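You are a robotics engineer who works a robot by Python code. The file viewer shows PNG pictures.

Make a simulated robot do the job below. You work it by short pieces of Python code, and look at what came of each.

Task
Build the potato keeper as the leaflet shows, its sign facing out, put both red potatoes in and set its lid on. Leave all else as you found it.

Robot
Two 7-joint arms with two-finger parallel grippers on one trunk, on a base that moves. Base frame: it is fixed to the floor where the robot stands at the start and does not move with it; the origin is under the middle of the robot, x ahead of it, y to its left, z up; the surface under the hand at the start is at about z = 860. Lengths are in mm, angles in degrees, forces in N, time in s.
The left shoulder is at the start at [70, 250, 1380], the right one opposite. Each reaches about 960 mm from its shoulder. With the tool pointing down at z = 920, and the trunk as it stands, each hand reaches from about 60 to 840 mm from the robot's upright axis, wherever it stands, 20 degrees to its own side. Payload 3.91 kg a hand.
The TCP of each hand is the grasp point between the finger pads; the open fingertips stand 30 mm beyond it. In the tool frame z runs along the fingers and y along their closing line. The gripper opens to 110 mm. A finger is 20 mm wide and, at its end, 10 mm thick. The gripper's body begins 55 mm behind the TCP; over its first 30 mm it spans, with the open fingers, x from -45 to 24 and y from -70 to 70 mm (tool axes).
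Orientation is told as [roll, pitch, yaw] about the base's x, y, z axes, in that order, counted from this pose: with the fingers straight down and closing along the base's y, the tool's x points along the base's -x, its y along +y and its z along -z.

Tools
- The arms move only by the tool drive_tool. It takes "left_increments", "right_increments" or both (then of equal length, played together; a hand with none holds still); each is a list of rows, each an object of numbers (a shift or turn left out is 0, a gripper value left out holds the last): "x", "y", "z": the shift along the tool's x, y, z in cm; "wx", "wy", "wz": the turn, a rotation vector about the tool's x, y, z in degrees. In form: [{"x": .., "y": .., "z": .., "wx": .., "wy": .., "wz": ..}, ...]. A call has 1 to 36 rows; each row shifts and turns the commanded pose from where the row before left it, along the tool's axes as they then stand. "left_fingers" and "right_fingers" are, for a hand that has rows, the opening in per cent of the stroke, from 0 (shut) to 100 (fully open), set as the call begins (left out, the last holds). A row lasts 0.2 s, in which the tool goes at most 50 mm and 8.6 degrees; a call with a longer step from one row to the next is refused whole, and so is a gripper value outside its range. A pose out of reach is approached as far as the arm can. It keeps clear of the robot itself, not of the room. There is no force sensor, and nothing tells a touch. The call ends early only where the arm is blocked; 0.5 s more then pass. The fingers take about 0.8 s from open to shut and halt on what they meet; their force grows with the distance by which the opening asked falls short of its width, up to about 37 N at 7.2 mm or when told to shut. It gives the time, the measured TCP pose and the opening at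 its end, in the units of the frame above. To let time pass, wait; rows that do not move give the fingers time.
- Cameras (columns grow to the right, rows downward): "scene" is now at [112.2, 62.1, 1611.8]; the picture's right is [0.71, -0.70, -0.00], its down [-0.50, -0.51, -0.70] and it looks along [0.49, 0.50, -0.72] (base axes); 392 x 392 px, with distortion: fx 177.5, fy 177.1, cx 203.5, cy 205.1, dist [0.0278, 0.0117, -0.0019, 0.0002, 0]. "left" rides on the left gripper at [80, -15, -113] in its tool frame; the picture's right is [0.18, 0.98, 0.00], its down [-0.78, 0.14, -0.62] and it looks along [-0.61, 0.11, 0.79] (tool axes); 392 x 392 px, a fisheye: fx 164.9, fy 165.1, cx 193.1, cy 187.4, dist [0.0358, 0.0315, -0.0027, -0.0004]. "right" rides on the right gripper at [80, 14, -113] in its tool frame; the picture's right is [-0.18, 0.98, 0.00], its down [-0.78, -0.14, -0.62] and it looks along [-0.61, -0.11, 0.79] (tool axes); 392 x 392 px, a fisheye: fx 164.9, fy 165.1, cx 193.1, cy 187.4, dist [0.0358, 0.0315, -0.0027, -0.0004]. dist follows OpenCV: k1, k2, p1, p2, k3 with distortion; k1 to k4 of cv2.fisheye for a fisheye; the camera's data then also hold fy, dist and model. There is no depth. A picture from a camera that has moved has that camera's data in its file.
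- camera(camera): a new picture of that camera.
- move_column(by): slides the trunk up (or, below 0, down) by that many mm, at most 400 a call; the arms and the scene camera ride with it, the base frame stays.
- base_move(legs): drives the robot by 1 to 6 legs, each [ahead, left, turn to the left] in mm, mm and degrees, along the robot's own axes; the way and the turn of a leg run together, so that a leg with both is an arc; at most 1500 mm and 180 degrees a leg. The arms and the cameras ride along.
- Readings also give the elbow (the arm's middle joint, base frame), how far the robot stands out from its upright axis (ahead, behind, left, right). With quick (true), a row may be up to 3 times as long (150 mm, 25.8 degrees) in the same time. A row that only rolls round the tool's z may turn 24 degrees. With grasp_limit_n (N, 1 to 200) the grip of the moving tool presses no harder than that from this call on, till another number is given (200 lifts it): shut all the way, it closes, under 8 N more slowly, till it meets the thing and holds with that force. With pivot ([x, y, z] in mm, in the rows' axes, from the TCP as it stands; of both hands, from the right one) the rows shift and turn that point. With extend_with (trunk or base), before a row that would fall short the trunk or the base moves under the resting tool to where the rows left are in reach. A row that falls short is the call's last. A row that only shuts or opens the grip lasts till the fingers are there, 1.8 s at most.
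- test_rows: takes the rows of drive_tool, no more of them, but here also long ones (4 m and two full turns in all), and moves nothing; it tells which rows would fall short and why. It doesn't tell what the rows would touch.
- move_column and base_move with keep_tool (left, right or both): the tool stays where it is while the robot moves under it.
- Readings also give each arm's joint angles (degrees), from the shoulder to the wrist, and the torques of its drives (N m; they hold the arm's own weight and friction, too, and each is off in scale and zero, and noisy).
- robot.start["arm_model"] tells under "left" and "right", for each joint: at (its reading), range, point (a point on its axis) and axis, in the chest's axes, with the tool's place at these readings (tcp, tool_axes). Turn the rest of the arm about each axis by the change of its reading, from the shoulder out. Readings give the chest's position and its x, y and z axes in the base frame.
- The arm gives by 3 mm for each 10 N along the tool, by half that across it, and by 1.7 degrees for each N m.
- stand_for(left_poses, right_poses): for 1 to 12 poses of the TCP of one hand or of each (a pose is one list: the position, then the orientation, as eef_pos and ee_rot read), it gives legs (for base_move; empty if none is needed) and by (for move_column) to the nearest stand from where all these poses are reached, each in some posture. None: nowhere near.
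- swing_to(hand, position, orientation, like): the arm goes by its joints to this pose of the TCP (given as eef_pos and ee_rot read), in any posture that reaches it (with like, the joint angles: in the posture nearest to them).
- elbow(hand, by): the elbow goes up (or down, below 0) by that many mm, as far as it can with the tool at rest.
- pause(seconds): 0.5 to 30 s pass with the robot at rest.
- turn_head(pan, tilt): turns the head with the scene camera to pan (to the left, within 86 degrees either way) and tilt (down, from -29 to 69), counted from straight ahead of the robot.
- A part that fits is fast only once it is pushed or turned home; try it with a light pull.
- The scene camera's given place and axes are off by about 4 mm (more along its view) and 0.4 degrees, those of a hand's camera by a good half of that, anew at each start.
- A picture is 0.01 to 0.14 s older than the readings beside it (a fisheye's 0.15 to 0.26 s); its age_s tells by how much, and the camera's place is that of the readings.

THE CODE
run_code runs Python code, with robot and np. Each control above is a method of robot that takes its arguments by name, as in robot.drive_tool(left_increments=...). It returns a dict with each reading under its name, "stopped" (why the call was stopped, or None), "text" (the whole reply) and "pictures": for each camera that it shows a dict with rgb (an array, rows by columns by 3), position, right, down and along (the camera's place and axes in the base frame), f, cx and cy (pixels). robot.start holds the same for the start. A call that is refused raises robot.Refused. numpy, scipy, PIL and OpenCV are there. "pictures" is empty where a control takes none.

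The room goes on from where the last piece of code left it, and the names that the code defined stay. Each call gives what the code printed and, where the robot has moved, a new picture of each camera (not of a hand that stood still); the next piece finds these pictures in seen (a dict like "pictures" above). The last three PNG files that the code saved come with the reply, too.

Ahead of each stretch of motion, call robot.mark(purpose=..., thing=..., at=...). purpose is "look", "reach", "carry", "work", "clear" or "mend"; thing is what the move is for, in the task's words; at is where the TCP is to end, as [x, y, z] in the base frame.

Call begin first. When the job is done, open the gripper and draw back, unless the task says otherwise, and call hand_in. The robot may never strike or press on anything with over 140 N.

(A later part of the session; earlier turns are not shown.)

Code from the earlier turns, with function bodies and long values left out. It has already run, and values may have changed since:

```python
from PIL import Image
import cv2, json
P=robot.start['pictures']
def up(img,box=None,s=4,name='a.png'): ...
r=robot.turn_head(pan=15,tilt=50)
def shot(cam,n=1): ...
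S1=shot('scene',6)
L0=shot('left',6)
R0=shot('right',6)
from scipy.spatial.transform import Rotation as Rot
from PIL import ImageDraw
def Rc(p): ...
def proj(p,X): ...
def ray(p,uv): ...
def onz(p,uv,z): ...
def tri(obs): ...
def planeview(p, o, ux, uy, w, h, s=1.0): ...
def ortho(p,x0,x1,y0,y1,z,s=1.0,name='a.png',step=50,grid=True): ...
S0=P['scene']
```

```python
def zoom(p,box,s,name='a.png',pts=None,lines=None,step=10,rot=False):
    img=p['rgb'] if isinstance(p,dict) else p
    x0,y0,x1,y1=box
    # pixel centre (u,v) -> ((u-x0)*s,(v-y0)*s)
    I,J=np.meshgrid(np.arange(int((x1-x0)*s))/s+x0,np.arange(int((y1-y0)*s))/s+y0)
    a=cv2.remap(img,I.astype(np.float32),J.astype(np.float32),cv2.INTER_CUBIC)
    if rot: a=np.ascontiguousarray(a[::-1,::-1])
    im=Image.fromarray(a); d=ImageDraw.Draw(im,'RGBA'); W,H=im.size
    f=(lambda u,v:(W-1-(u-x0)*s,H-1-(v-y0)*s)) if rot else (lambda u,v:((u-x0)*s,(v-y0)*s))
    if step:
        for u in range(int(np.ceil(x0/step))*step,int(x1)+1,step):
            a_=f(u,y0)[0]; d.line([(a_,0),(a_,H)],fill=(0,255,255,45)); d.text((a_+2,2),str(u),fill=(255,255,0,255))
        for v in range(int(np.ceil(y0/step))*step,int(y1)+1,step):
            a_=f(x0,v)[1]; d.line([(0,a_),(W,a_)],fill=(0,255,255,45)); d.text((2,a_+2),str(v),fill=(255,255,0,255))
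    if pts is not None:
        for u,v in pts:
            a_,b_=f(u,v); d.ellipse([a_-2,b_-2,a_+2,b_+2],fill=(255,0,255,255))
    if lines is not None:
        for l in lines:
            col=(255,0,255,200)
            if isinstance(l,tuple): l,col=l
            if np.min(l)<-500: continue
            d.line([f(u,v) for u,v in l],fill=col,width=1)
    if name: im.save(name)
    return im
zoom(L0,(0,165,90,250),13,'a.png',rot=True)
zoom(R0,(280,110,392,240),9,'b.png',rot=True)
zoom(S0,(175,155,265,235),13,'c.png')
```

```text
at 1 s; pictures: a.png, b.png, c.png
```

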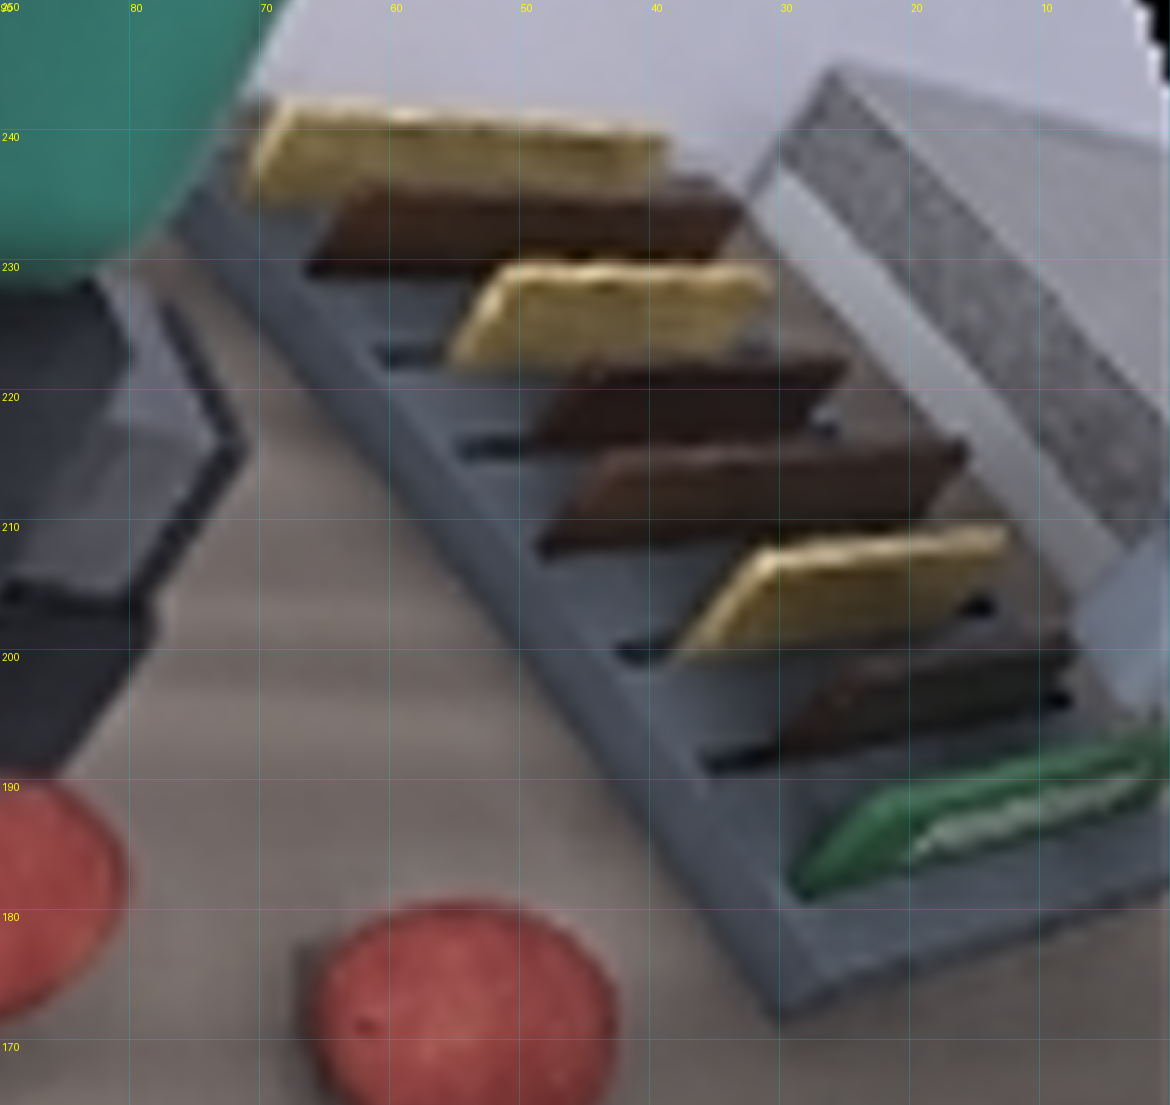

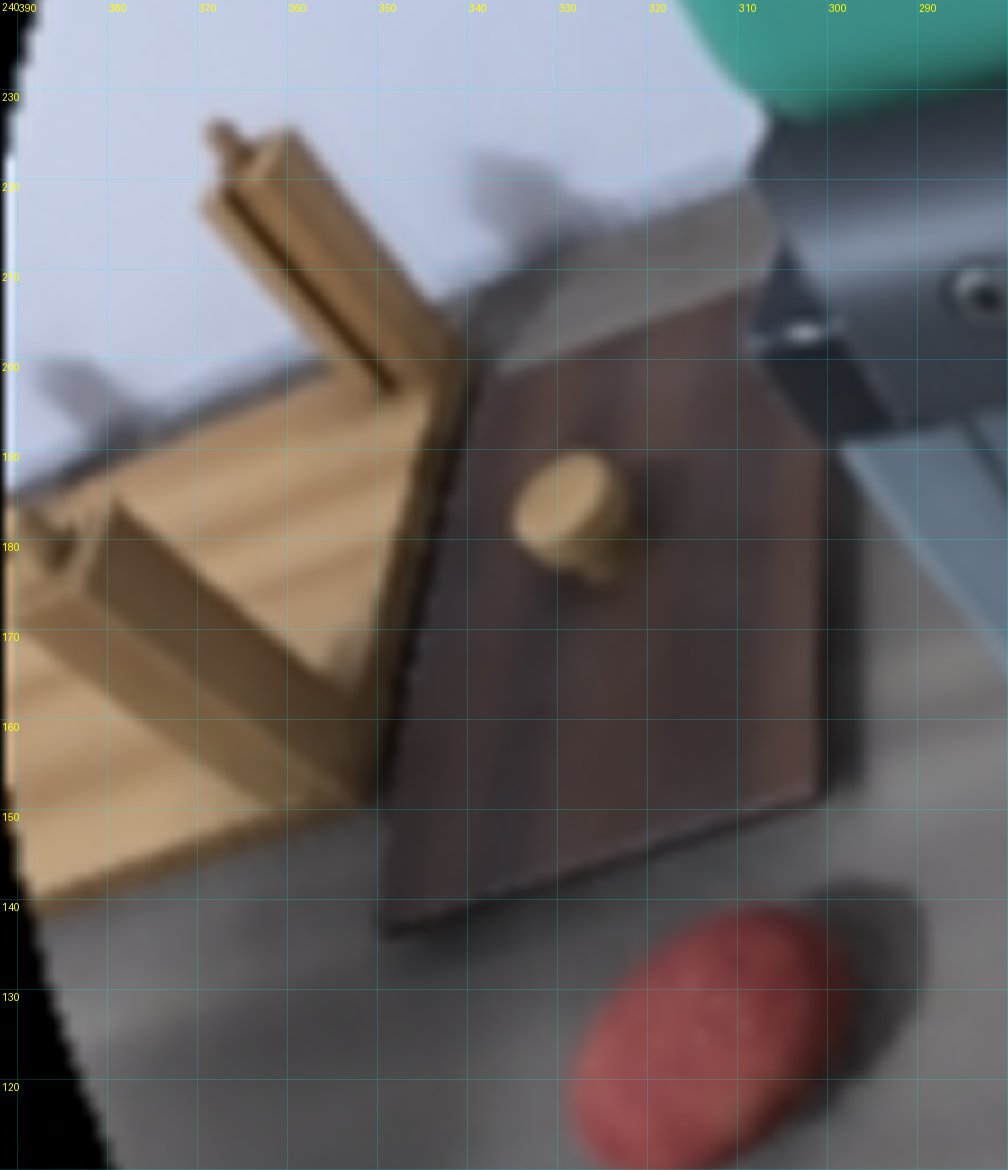

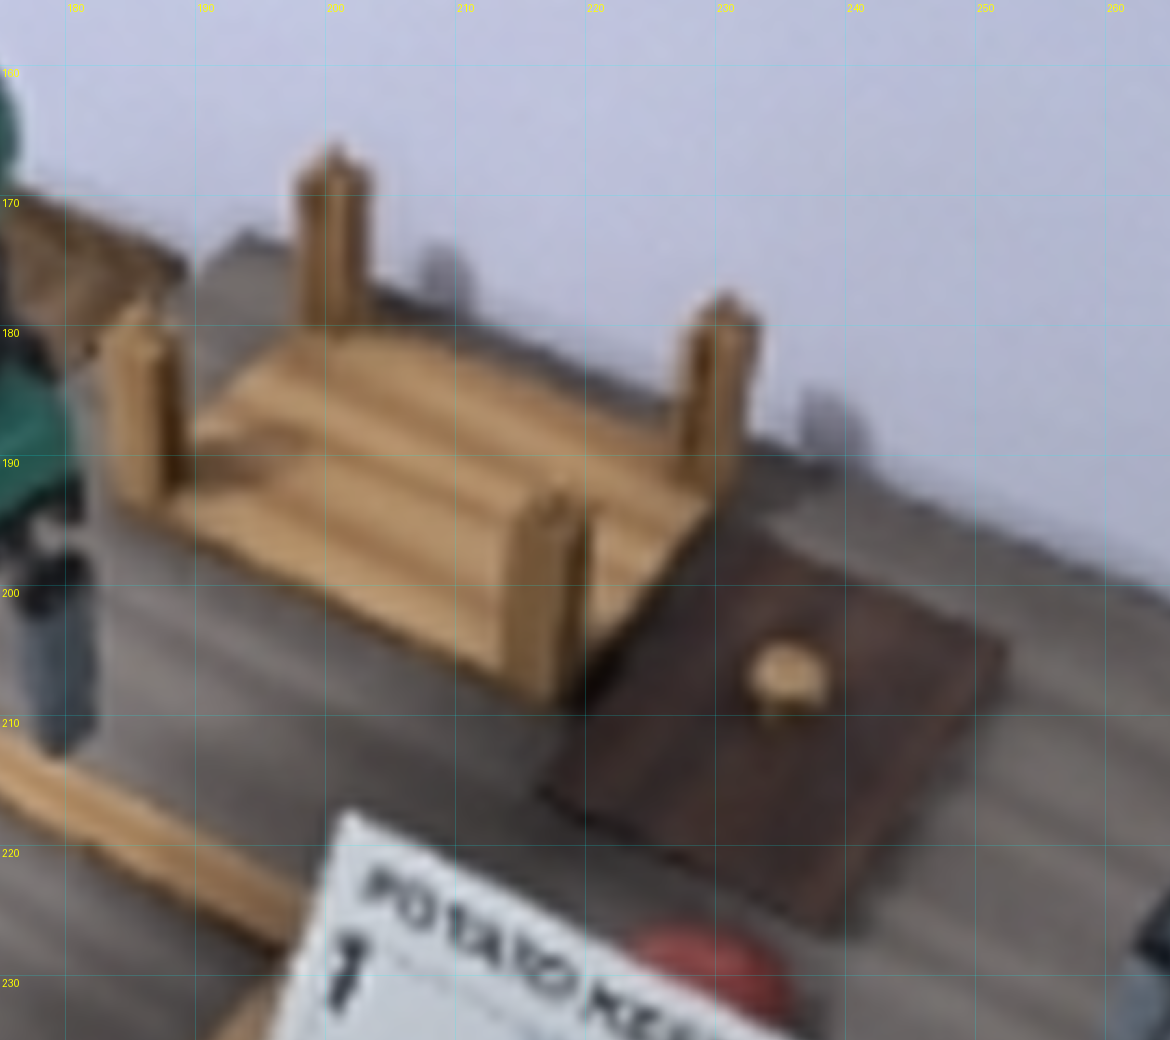

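```python
np.set_printoptions(precision=1,suppress=True,linewidth=150)
TA=np.radians(11.3); EV=np.array([np.cos(TA),np.sin(TA),0]); EU=np.array([-np.sin(TA),np.cos(TA),0]); EZ=np.array([0,0,1.])
def T(X): X=np.asarray(X,float); return np.stack([X@EV,X@EU,X@EZ],-1)   # (v,u,z)
def B(v,u=None,z=None):
    if u is not None: v=np.array([v,u,z],float)
    v=np.asarray(v,float); return v[...,0:1]*EV+v[...,1:2]*EU+v[...,2:3]*EZ
for n,o in dict(peg=[(R0,(367.5,225.5)),(S0,(231,177.5))],knob=[(R0,(329.5,184)),(S0,(235.5,206.5))],lidNL=[(R0,(349,136.3)),(S0,(216.5,216))],lidNR=[(R0,(301,151.3)),(S0,(238.5,226.5))],
   pot2=[(R0,(256.3,120)),(L0,(54.3,171))]).items():
    X,e=tri(o); print(n,X,T(X),e)
print('wall',T(onz(S0,[(194,172.5),(210,180),(245,193.5),(260,199.5)],860)))
print('wall R0',T(onz(R0,[(310,219),(335,210),(360,196.5),(385,187)],860)))
print('rack corner',T(onz(L0,[(29.7,171.3),(77,232)],860)))
zoom(R0,(100,130,240,230),9,'a.png',rot=True)
zoom(S1,(180,160,290,230),11,'b.png')
r=robot.test_rows(left_increments=[dict(x=-20,y=0,z=5)])
print(r)
```

```text
peg [834.1 559.5 968.2] [927.5 385.3 968.2] [[0.26, -0.81], [0.34, -0.23]]
knob [743.3 439.9 871.6] [815.1 285.7 871.6] [[-0.0, -0.27], [0.08, -0.09]]
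lidNL [622.5 477.4 852.8] [703.9 346.2 852.8] [[0.13, 0.31], [-0.05, 0.13]]
lidNR [659.1 349.1 840.4] [714.7 213.1 840.4] [[0.34, 0.69], [-0.1, 0.31]]
pot2 [565.8 222.9 876.4] [598.5 107.7 876.4] [[0.22, 0.48], [-0.09, -0.34]]
wall [[962.7 692.8 860. ]
 [953.7 550.1 860. ]
 [960.8 292.4 860. ]
 [961.4 193.7 860. ]]
wall R0 [[960.4 249.2 860. ]
 [962.2 347.  860. ]
 [942.9 449.9 860. ]
 [951.2 580.8 860. ]]
rack corner [[602.8 -22.1 860. ]
 [877.9  20.1 860. ]]
{'stopped': None, 'text': 'every row is in reach', 'every row is in reach': '', 'pictures': {}}
at 1 s; pictures: scene, a.png, b.png
```

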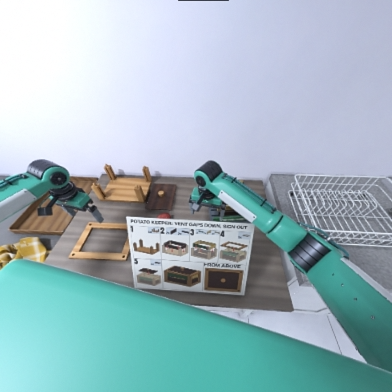

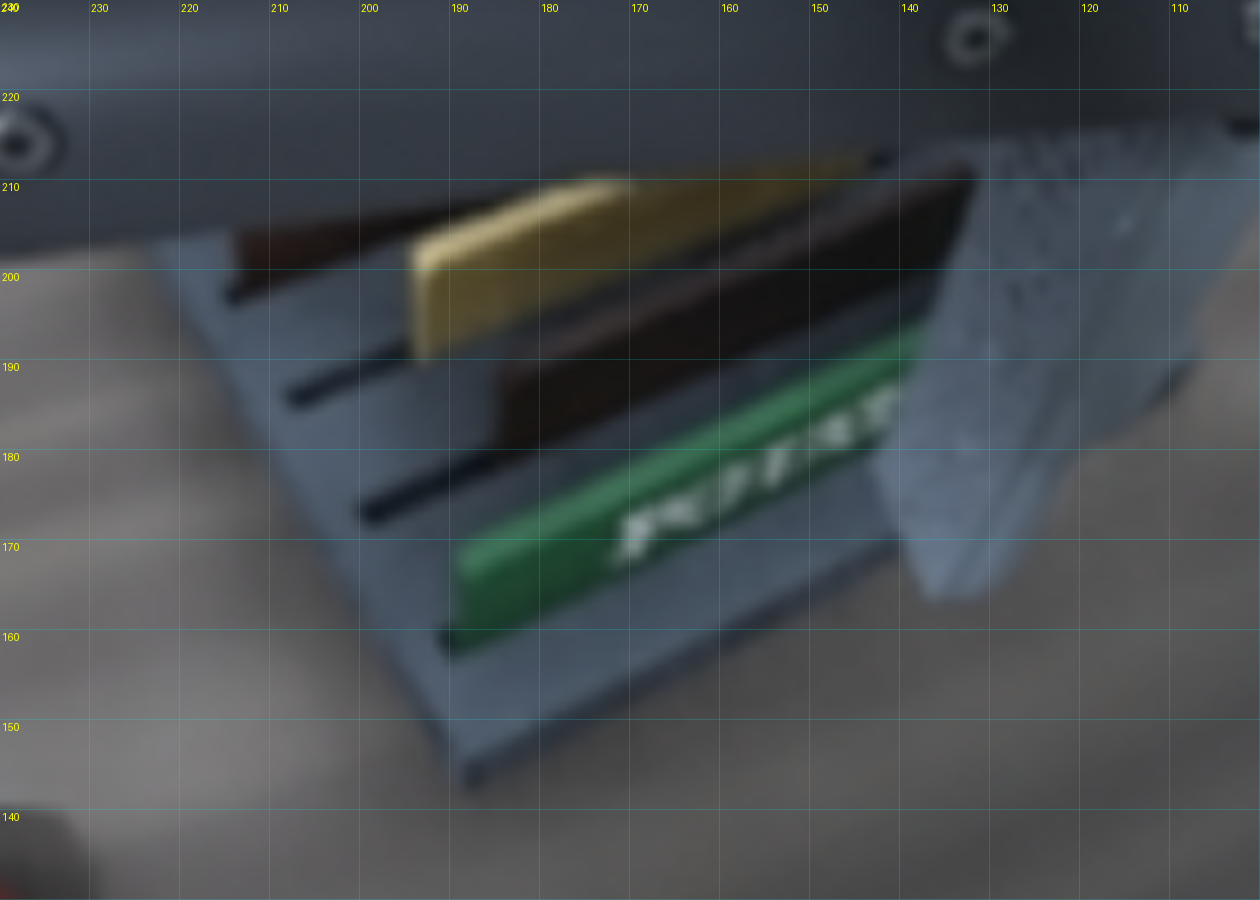

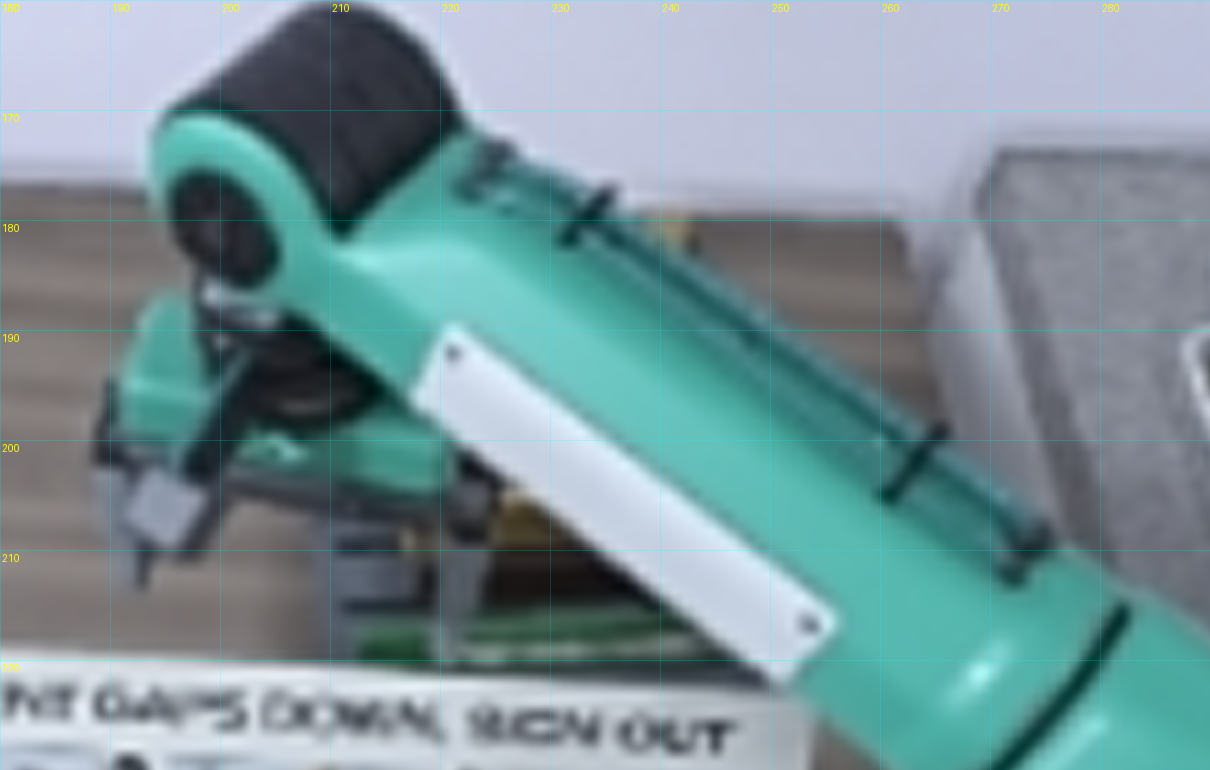

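```python
zoom(L0,(80,55,150,175),9,'a.png',rot=True)
zoom(R0,(290,10,392,110),10,'b.png',rot=True)
for n,o in dict(rackNL=[(R0,(188.3,142.3)),(L0,(29.7,171.3))],slot2=[(R0,(199.7,172.7)),(L0,(35.5,190.8))],slot3=[(R0,(207.8,185.3)),(L0,(42,199.8))],slot4=[(R0,(214.5,197)),(L0,(48.3,207.5))],
    b3top=[(R0,(193.6,201.7)),(L0,(31.3,206.8))],b1top=[(R0,(188.3,168)),(L0,(22,188.6))]).items():
    X,e=tri(o); print(n,X,T(X),e)
print('slots',T(onz(L0,[(29,181.5),(35.5,190.8),(42,199.8),(48.3,207.5),(54.5,215.3),(61,222.4),(66.3,229),(71.5,235)],868)))
def pose(v,u,z,yaw): return list(B(v,u,z))+[0,0,yaw]
for poses in ([pose(890,-80,920,-75),pose(900,470,980,-79),pose(820,570,980,11),pose(900,470,920,-79)],
              [pose(890,-80,920,-75),pose(790,470,980,-79),pose(720,570,980,11),pose(790,470,920,-79)],
              [pose(890,-80,920,-75)],[pose(900,470,920,-79)]):
    print(robot.stand_for(left_poses=poses)['text'])
print(robot.stand_for(right_poses=[pose(890,-80,920,105)])['text'])
```

```text
rackNL [594.8  98.  861.1] [602.5 -20.5 861.1] [[-0.07, -0.13], [0.03, 0.09]]
slot2 [653.9 109.6 878.8] [662.7 -20.7 878.8] [[-0.09, -0.2], [0.02, 0.14]]
slot3 [687.5 121.5 879.4] [698.  -15.6 879.4] [[0.03, 0.08], [-0.01, -0.06]]
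slot4 [721.6 131.9 878.5] [733.5 -12.1 878.5] [[-0.11, -0.3], [0.02, 0.22]]
b3top [700.4  89.2 908. ] [704.3 -49.8 908. ] [[-0.11, -0.3], [0.02, 0.2]]
b1top [623.   94.2 908.5] [629.4 -29.7 908.5] [[0.13, 0.27], [-0.04, -0.18]]
slots [[633.8 -42.7 868. ]
 [670.7 -38.5 868. ]
 [708.7 -34.8 868. ]
 [743.4 -28.7 868. ]
 [781.  -24.6 868. ]
 [817.5 -17.  868. ]
 [854.7 -15.1 868. ]
 [890.9 -11.9 868. ]]
legs: [[0.0, 225.0, 0.0], [0.0, 0.0, -60.0]]
by: -200.0
legs: [[0.0, 75.0, 0.0], [0.0, 0.0, -30.0]]
by: -200.0
legs: [[75.0, -75.0, 0.0], [0.0, 0.0, -30.0]]
by: -200.0
legs: [[0.0, 225.0, 0.0], [0.0, 0.0, -30.0]]
by: -200.0
legs: [[75.0, -75.0, 0.0], [0.0, 0.0, 60.0]]
by: -200.0
at 1 s; pictures: scene, a.png, b.png
```

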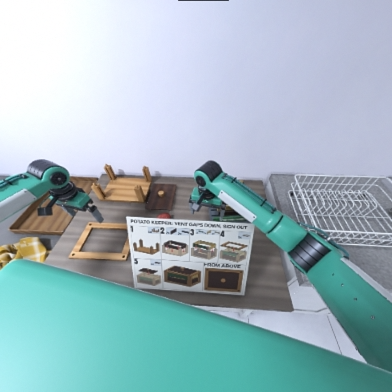

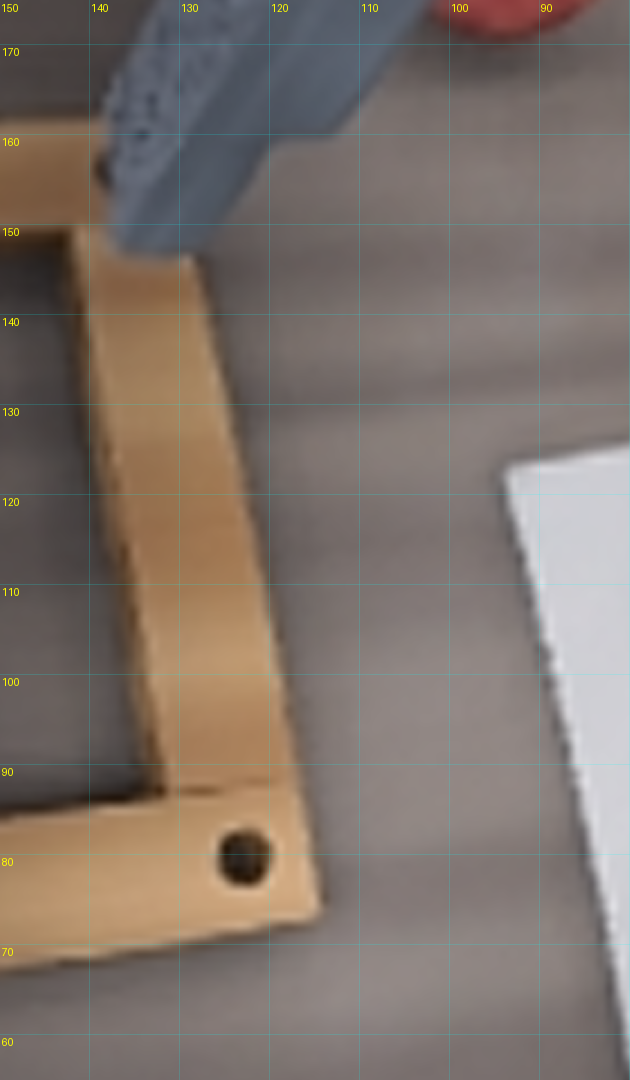

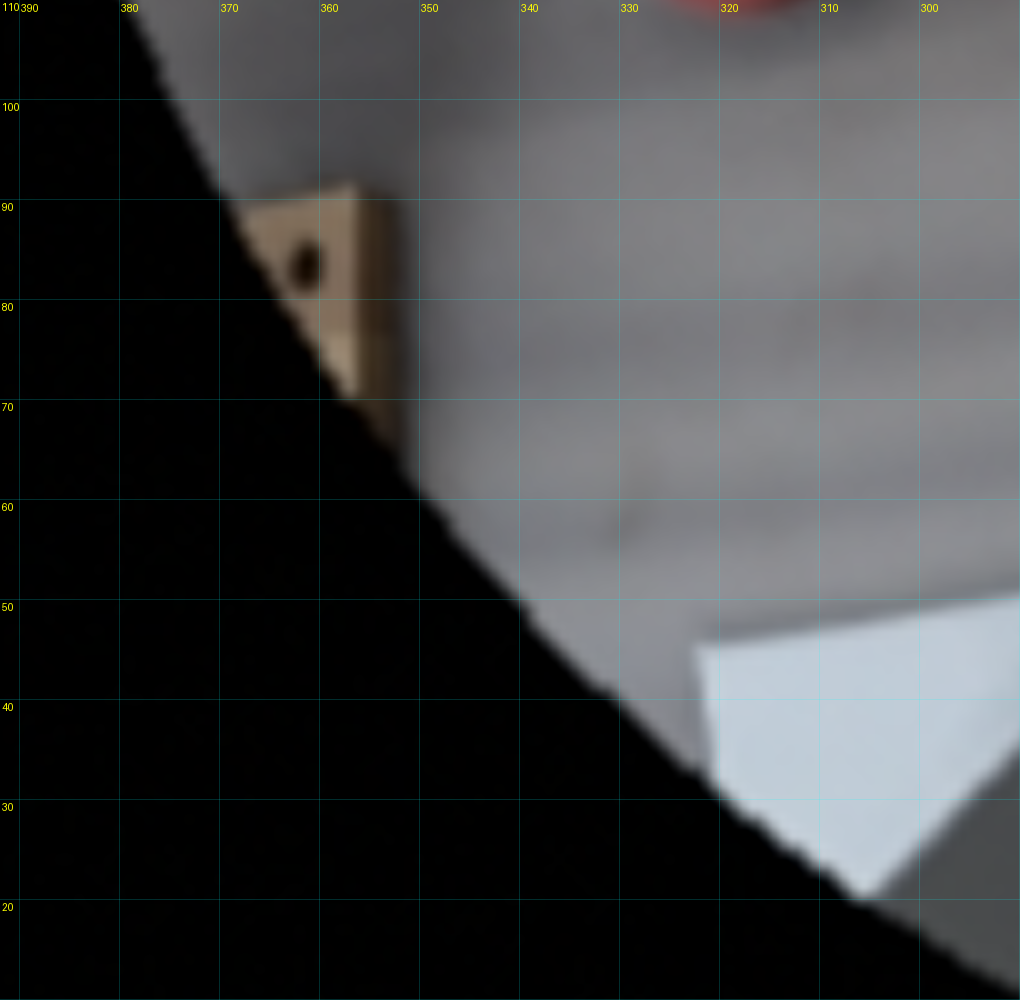

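```python
def st(**k):
    try:
        r=robot.stand_for(**k)
    except robot.Refused as e:
        return str(e)
    if 'legs' not in r or not isinstance(r['legs'],list): return r['text']
    x,y,h=-2.9,1.0,-0.2
    for a,l,t in r['legs']:
        c,s=np.cos(np.radians(h)),np.sin(np.radians(h)); x+=a*c-l*s; y+=a*s+l*c; h+=t
    return (T([x,y,0])[:2],round(h-11.3,1),r['by'])
for v in (900,950,1000,1050,1100,1200):
    print(v,st(left_poses=[pose(v,250,920,-79)]), st(left_poses=[pose(v,400,920,-79)],right_poses=[pose(v,0,920,101)]))
```

```text
900 (array([ 27.3, 148.5]), -71.5, -200.0) legs: None
by: None
950 (array([ 42.2, 222. ]), -71.5, -200.0) legs: None
by: None
1000 legs: None
by: None legs: None
by: None
1050 legs: None
by: None legs: None
by: None
1100 legs: None
by: None legs: None
by: None
1200 legs: None
by: None legs: None
by: None
at 1 s; pictures: scene
```

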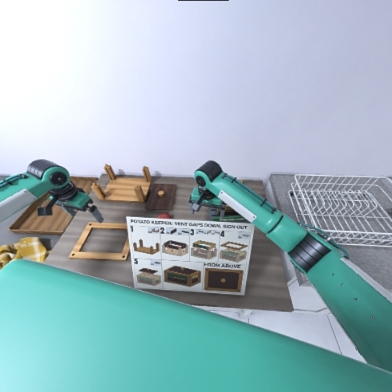

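```python
for v in (780,800,820,840,860,880,900):
    print(v,st(left_poses=[pose(v,400,1200,11)],right_poses=[pose(v,-100,1200,11)]), st(left_poses=[pose(v,400,920,11)],right_poses=[pose(v,-100,920,11)]))
for u in (-300,-150,0,150,300,450,600):
    print(u,[st(left_poses=[pose(v,u,1200,11)]) for v in (880,940)])
```

```text
780 (array([ 42.2, 222. ]), -11.5, 0.0) (array([ 42.2, 222. ]), -11.5, -200.0)
800 (array([ 42.2, 222. ]), 3.5, 0.0) legs: None
by: None
820 legs: None
by: None legs: None
by: None
840 legs: None
by: None legs: None
by: None
860 legs: None
by: None legs: None
by: None
880 legs: None
by: None legs: None
by: None
900 legs: None
by: None legs: None
by: None
-300 [(array([ 55.9, -86.9]), -71.5, 0.0), (array([ 55.9, -86.9]), -71.5, 0.0)]
-150 [(array([ 55.9, -86.9]), -41.5, 0.0), (array([ 55.9, -86.9]), -71.5, 0.0)]
0 [(array([ 55.9, -86.9]), -41.5, 0.0), (array([ 55.9, -86.9]), -71.5, 0.0)]
150 [(array([ 55.9, -86.9]), -41.5, 0.0), (array([ 55.9, -86.9]), -41.5, 0.0)]
300 [(array([ 42.2, 222. ]), -41.5, 0.0), (array([ 42.2, 222. ]), -71.5, 0.0)]
450 [(array([ 42.2, 222. ]), -41.5, 0.0), (array([ 42.2, 222. ]), -41.5, 0.0)]
600 [(array([ 42.2, 222. ]), -41.5, 0.0), (array([ 43.5, 604.5]), -71.5, 0.0)]
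at 1 s; pictures: scene
```

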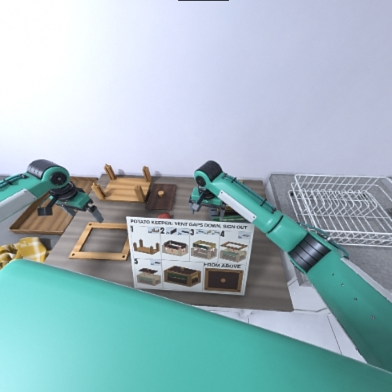

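```python
import time
R00=np.diag([-1.,1,-1])
def Rm(rpy): return Rot.from_euler('xyz',rpy,degrees=True).as_matrix()@R00
def rpy(R): return Rot.from_matrix(R@R00).as_euler('xyz',degrees=True)
ST={}
def upd(r):
    for k,v in r.items():
        if k not in('pictures','text'): ST[k]=v
    return r
upd(robot.start); upd(robot.camera(camera='left'))
print(robot.camera(camera='left')['text'][:300])
def cur(h): return np.array(ST[h+'_eef_pos'],float),Rm(ST[h+'_ee_rot'])
def plan(p0,R0_,wps,step=42,astep=7.5,blend=40,ease=True,endstep=None):
    # wps: list of (pos, R or None); returns poses of rows on a rounded path
    Ps=[np.array(p0,float)];Rs=[R0_]
    for p,R in wps:
        Ps.append(np.array(p,float)); Rs.append(Rs[-1] if R is None else R)
    K=step/astep
    L=[max(np.linalg.norm(Ps[i+1]-Ps[i]),K*np.degrees(Rot.from_matrix(Rs[i].T@Rs[i+1]).magnitude()),1e-6) for i in range(len(Ps)-1)]
    S=np.r_[0,np.cumsum(L)]
    rv=[Rot.from_matrix(Rs[i].T@Rs[i+1]).as_rotvec() for i in range(len(L))]
    def lin(s):
        i=min(max(np.searchsorted(S,s)-1,0),len(L)-1); t=(s-S[i])/L[i]
        return Ps[i]+t*(Ps[i+1]-Ps[i]),Rs[i]@Rot.from_rotvec(rv[i]*t).as_matrix()
    bl=blend if hasattr(blend,'__len__') else [blend]*(len(Ps)-2)
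    def at(s):
        p,R=lin(s)
        for j in range(1,len(Ps)-1):
            b=min(bl[j-1],L[j-1]/2,L[j]/2)
            if b>0 and abs(s-S[j])<b:
                t=(s-S[j]+b)/(2*b); a,_=lin(S[j]-b); c,_=lin(S[j]+b)
                p=(1-t)**2*a+2*t*(1-t)*Ps[j]+t*t*c
        return p,R
    tot=S[-1]; n=1
    while True:
        w=np.ones(n)
        if ease and n>=3:
            w[0]=.5; w[-1]=.35
            if n>=5: w[-2]=.7
        if tot/w.sum()<=step: break
        n+=1
    ss=np.cumsum(w)/w.sum()*tot
    return [at(s) for s in ss]
def torows(p0,R0_,poses):
    rows=[];p,R=np.array(p0,float),R0_
    for q,Q in poses:
        d=R.T@(q-p)/10; w=np.degrees(Rot.from_matrix(R.T@Q).as_rotvec())
        rows.append(dict(x=float(d[0]),y=float(d[1]),z=float(d[2]),wx=float(w[0]),wy=float(w[1]),wz=float(w[2]))); p,R=q,Q
    return rows
def show(h='left'):
    print('t',ST['t'],h,'T',T(ST[h+'_eef_pos']),'rot',ST[h+'_ee_rot'],'gap',ST[h+'_finger_gap'],'elbowT',T(ST[h+'_elbow']),'q',ST[h+'_joint angles'],'chest',ST['chest position'],'stopped',ST.get('stopped'))
def go(h,wps,fingers=None,test=False,limit=None,**k):
    p0,R0_=cur(h); rows=torows(p0,R0_,plan(p0,R0_,wps,**k))
    t=robot.test_rows(**{h+'_increments':rows})['text']
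    if test or 'every row is in reach' not in t:
        print(len(rows),t); return None
    a={h+'_increments':rows}
    if fingers is not None: a[h+'_fingers']=fingers
    if limit is not None: a['grasp_limit_n']=limit
    r=upd(robot.drive_tool(**a)); show(h); return r
go('right',[([559,110,1230],None),([470,-200,1230],None),([430,-330,1170],Rm([0,0,-20]))],test=True,blend=50)
```

```text
taken
18 every row is in reach
at 1 s; pictures: scene
```

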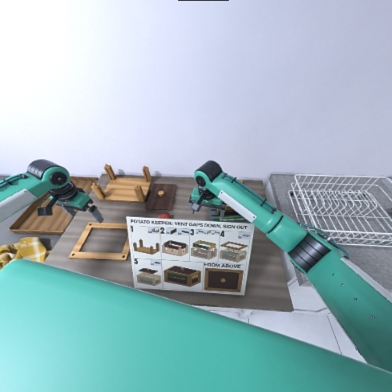

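```python
robot.mark(purpose="clear", thing="leaflet (right hand out of the way)", at=[430,-330,1170])
r=go('right',[([559,110,1230],None),([470,-200,1230],None),([430,-330,1170],Rm([0,0,-20]))],blend=50)
print(r['text'])
S2=shot('scene',4)
ortho(S2,150,1000,-400,850,860,1.1,'a.png')
```

```text
t 6.1 right T [ 356.  -408.3 1170.9] rot [-0.1, 0.0, -19.8] gap 110.0 elbowT [  76.5 -654.9 1354.5] q [76.2, 73.0, -78.1, 129.4, 86.1, -91.4, 75.7] chest [2.6, -0.6, 1380.1] stopped None
t: 6.1
left_eef_pos: [411.6, 556.7, 1056.5]
left_ee_rot: [-0.1, 0.1, 0.0]
left_finger_gap: 109.8
left_joint angles: [-18.6, 69.4, 14.0, 109.7, 69.8, -91.3, 13.7]
left_joint torques: [6.91, 19.83, 9.01, 4.17, 0.06, -0.08, 0.03]
left_elbow: [44.9, 623.9, 1246.9]
right_eef_pos: [429.1, -330.6, 1170.9]
right_ee_rot: [-0.1, 0.0, -19.8]
right_finger_gap: 110.0
right_joint angles: [76.2, 73.0, -78.1, 129.4, 86.1, -91.4, 75.7]
right_joint torques: [12.34, 3.68, 9.14, 0.18, -0.06, 0.2, -0.04]
right_elbow: [203.3, -627.2, 1354.5]
right joints allow a turn about the tool's z of: [90.0, -240.0]
trunk travel left (down, up): [-815.0, 125.0]
robot x, y, heading: [-2.9, 1.0, -0.2]
stands out: [483.0, 290.0, 703.0, 701.0]
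chest position: [2.6, -0.6, 1380.1]
chest axes: [[1.0, 0.0, -0.0022], [0.0, 1.0, -0.0004], [0.0022, 0.0004, 1.0]]
head pan, tilt: [14.9, 50.0]
at 6 s; pictures: scene, right, a.png
```

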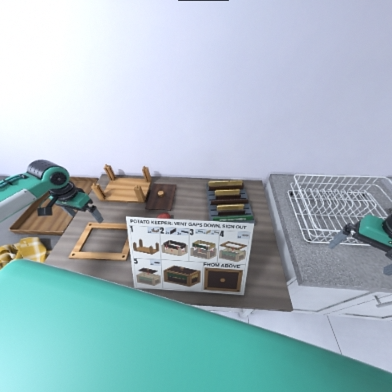

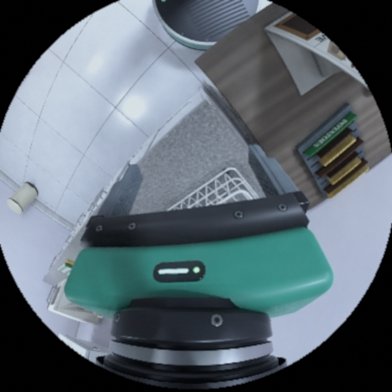

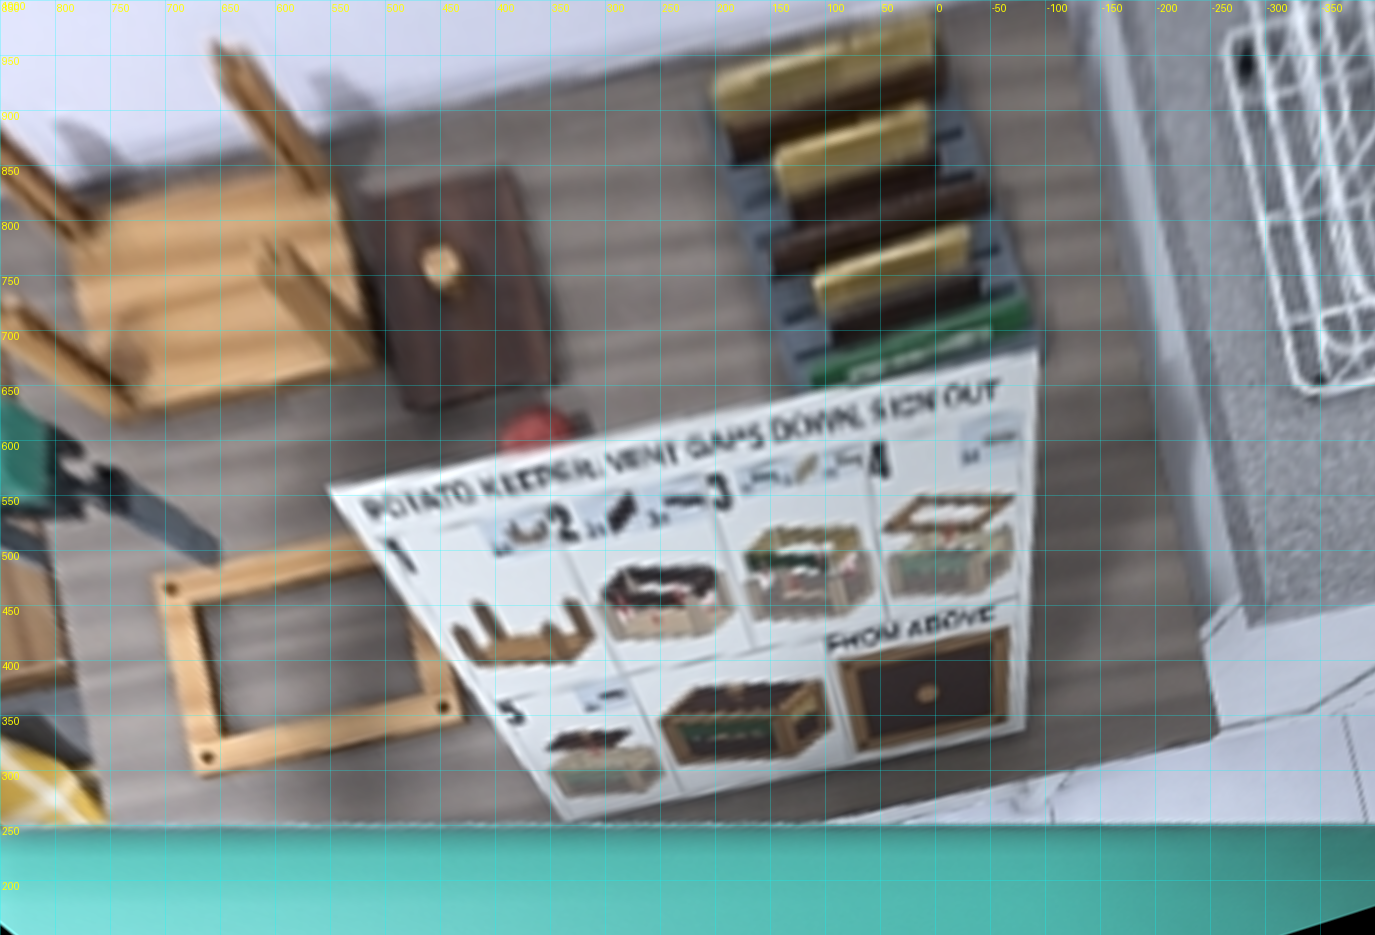

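```python
R1=shot('right',4)
zoom(R1,(100,0,392,220),4.5,'a.png',rot=True,step=20)
ortho(R1,-500,900,-1300,300,0,0.6,'b.png',step=100)
zoom(S2,(195,170,265,230),16,'c.png')
```

```text
at 6 s; pictures: a.png, b.png, c.png
```

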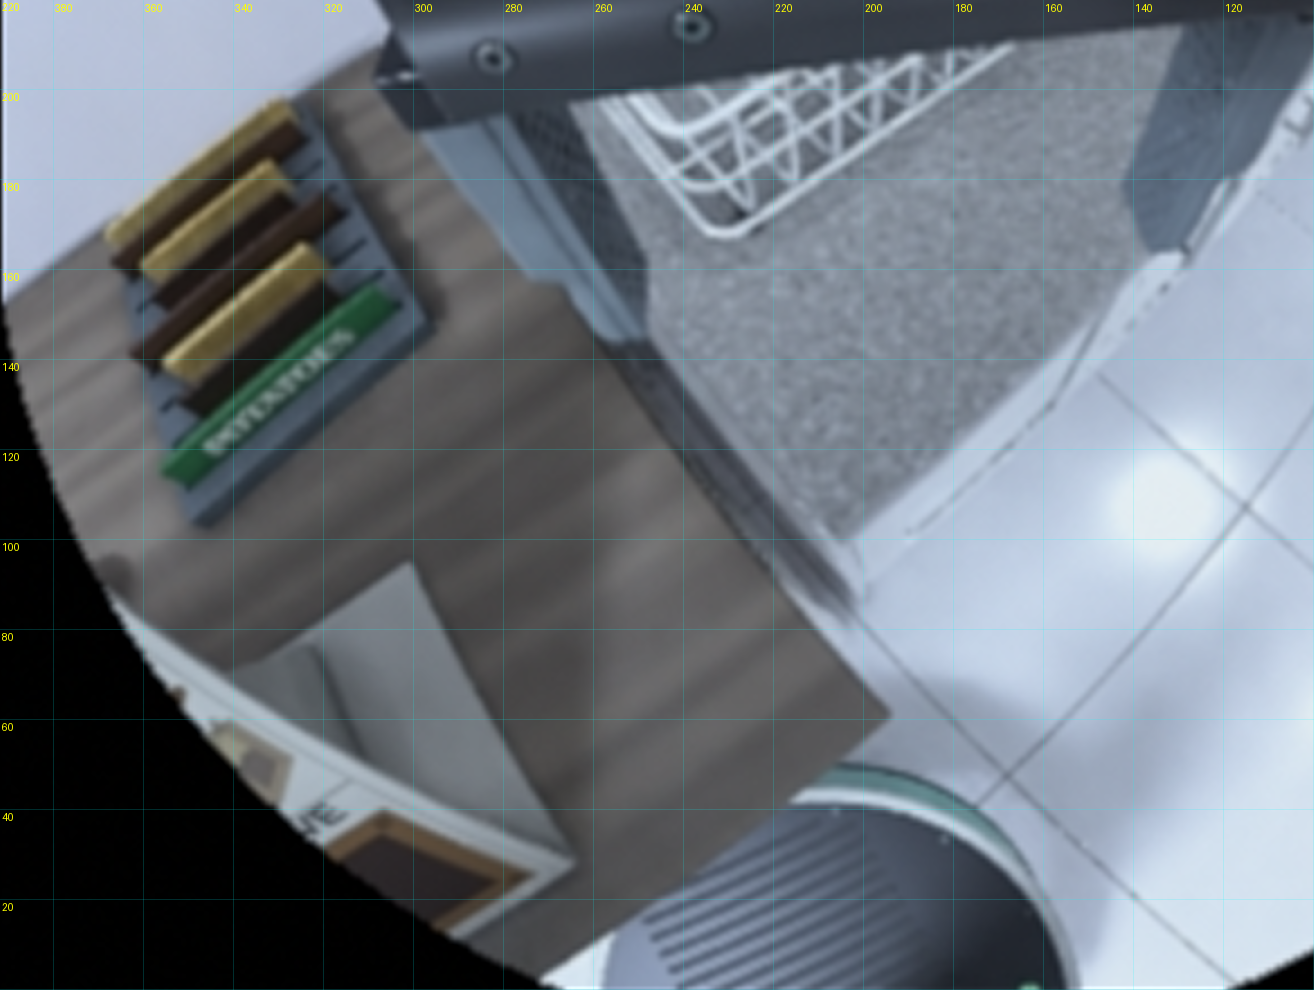

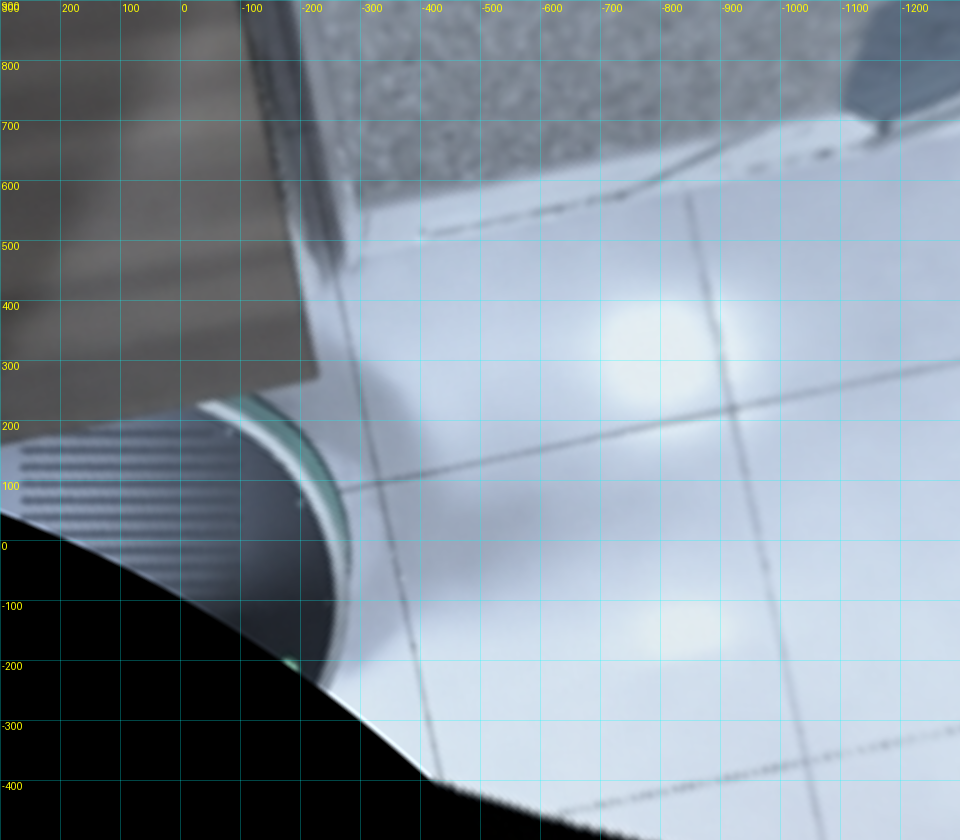

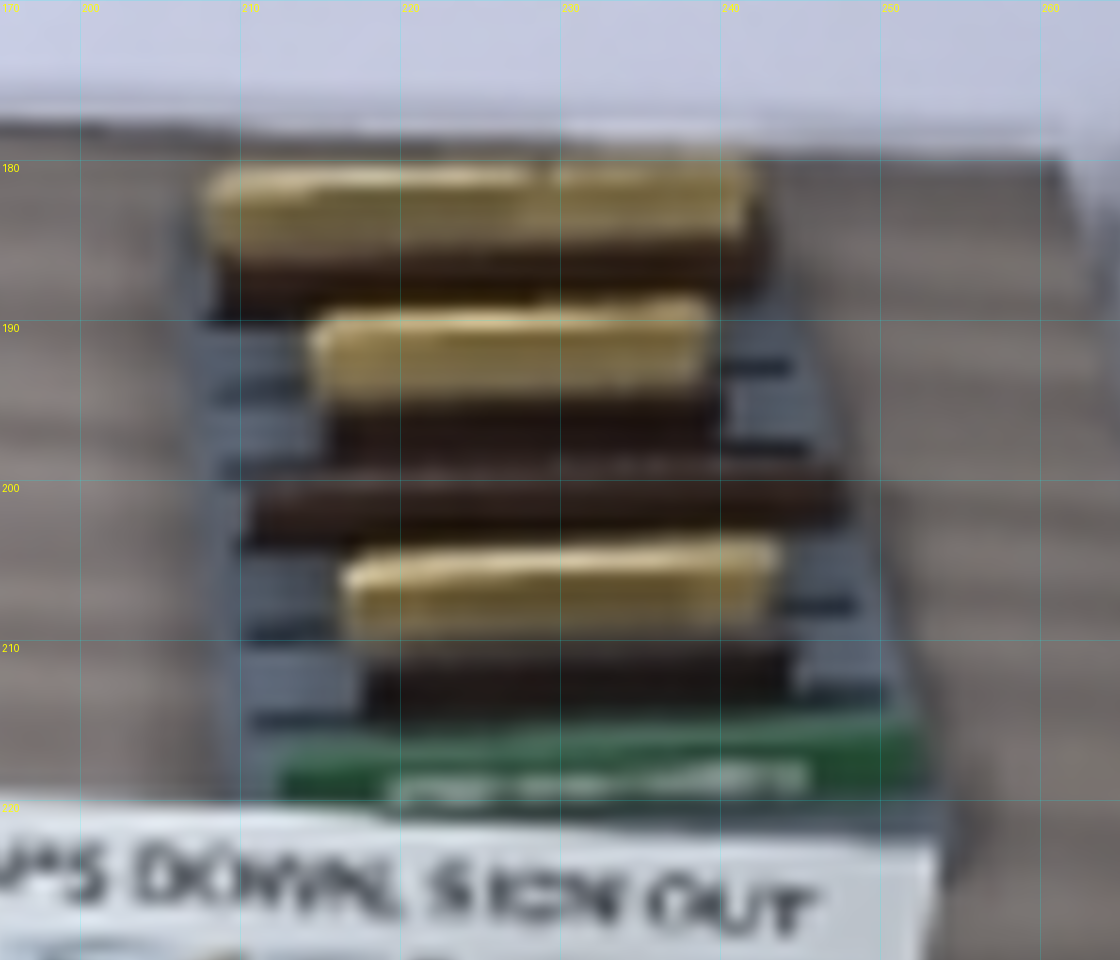

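```python
robot.mark(purpose="reach", thing="potato keeper's base", at=[663,355,1056])
r=upd(robot.base_move(legs=[[-17.5,115,-33]])); print(r['text'])
r=upd(robot.turn_head(pan=58,tilt=48)); show()
L1=shot('left',5); S3=shot('scene',4)
zoom(L1,(0,0,392,260),3.4,'a.png',rot=True,step=20)
zoom(S3,(80,130,320,290),5,'b.png',step=20)
```

```text
t: 8.3
left_eef_pos: [663.8, 357.8, 1055.1]
left_ee_rot: [-0.2, 0.1, -32.8]
left_finger_gap: 109.8
left_joint angles: [-18.5, 69.5, 13.9, 109.7, 69.9, -91.2, 13.7]
left_joint torques: [6.31, 19.85, 9.23, 4.25, -0.01, -0.01, -0.05]
left_elbow: [394.8, 616.1, 1247.7]
right_eef_pos: [196.6, -397.5, 1170.7]
right_ee_rot: [0.1, 0.1, -52.5]
right_finger_gap: 110.0
right_joint angles: [76.3, 73.0, -78.1, 129.4, 86.1, -91.5, 75.7]
right_joint torques: [13.34, 3.37, 9.15, -0.01, -0.05, 0.13, -0.05]
right_elbow: [-155.2, -524.2, 1352.3]
trunk travel left (down, up): [-816.0, 124.0]
robot x, y, heading: [15.3, 116.0, -32.9]
stands out: [484.0, 290.0, 702.0, 701.0]
chest position: [18.5, 111.8, 1381.5]
chest axes: [[0.84, -0.5426, -0.0022], [0.5426, 0.84, -0.0001], [0.0019, -0.0011, 1.0]]
head pan, tilt: [14.9, 50.0]
t 9.8 left T [ 719.8  221.7 1055.2] rot [-0.2, 0.1, -32.8] gap 109.8 elbowT [ 507.9  526.8 1247.7] q [-18.5, 69.5, 13.9, 109.7, 69.8, -91.2, 13.7] chest [18.8, 112.0, 1381.5] stopped None
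at 10 s; pictures: scene, right, left, a.png, b.png
```

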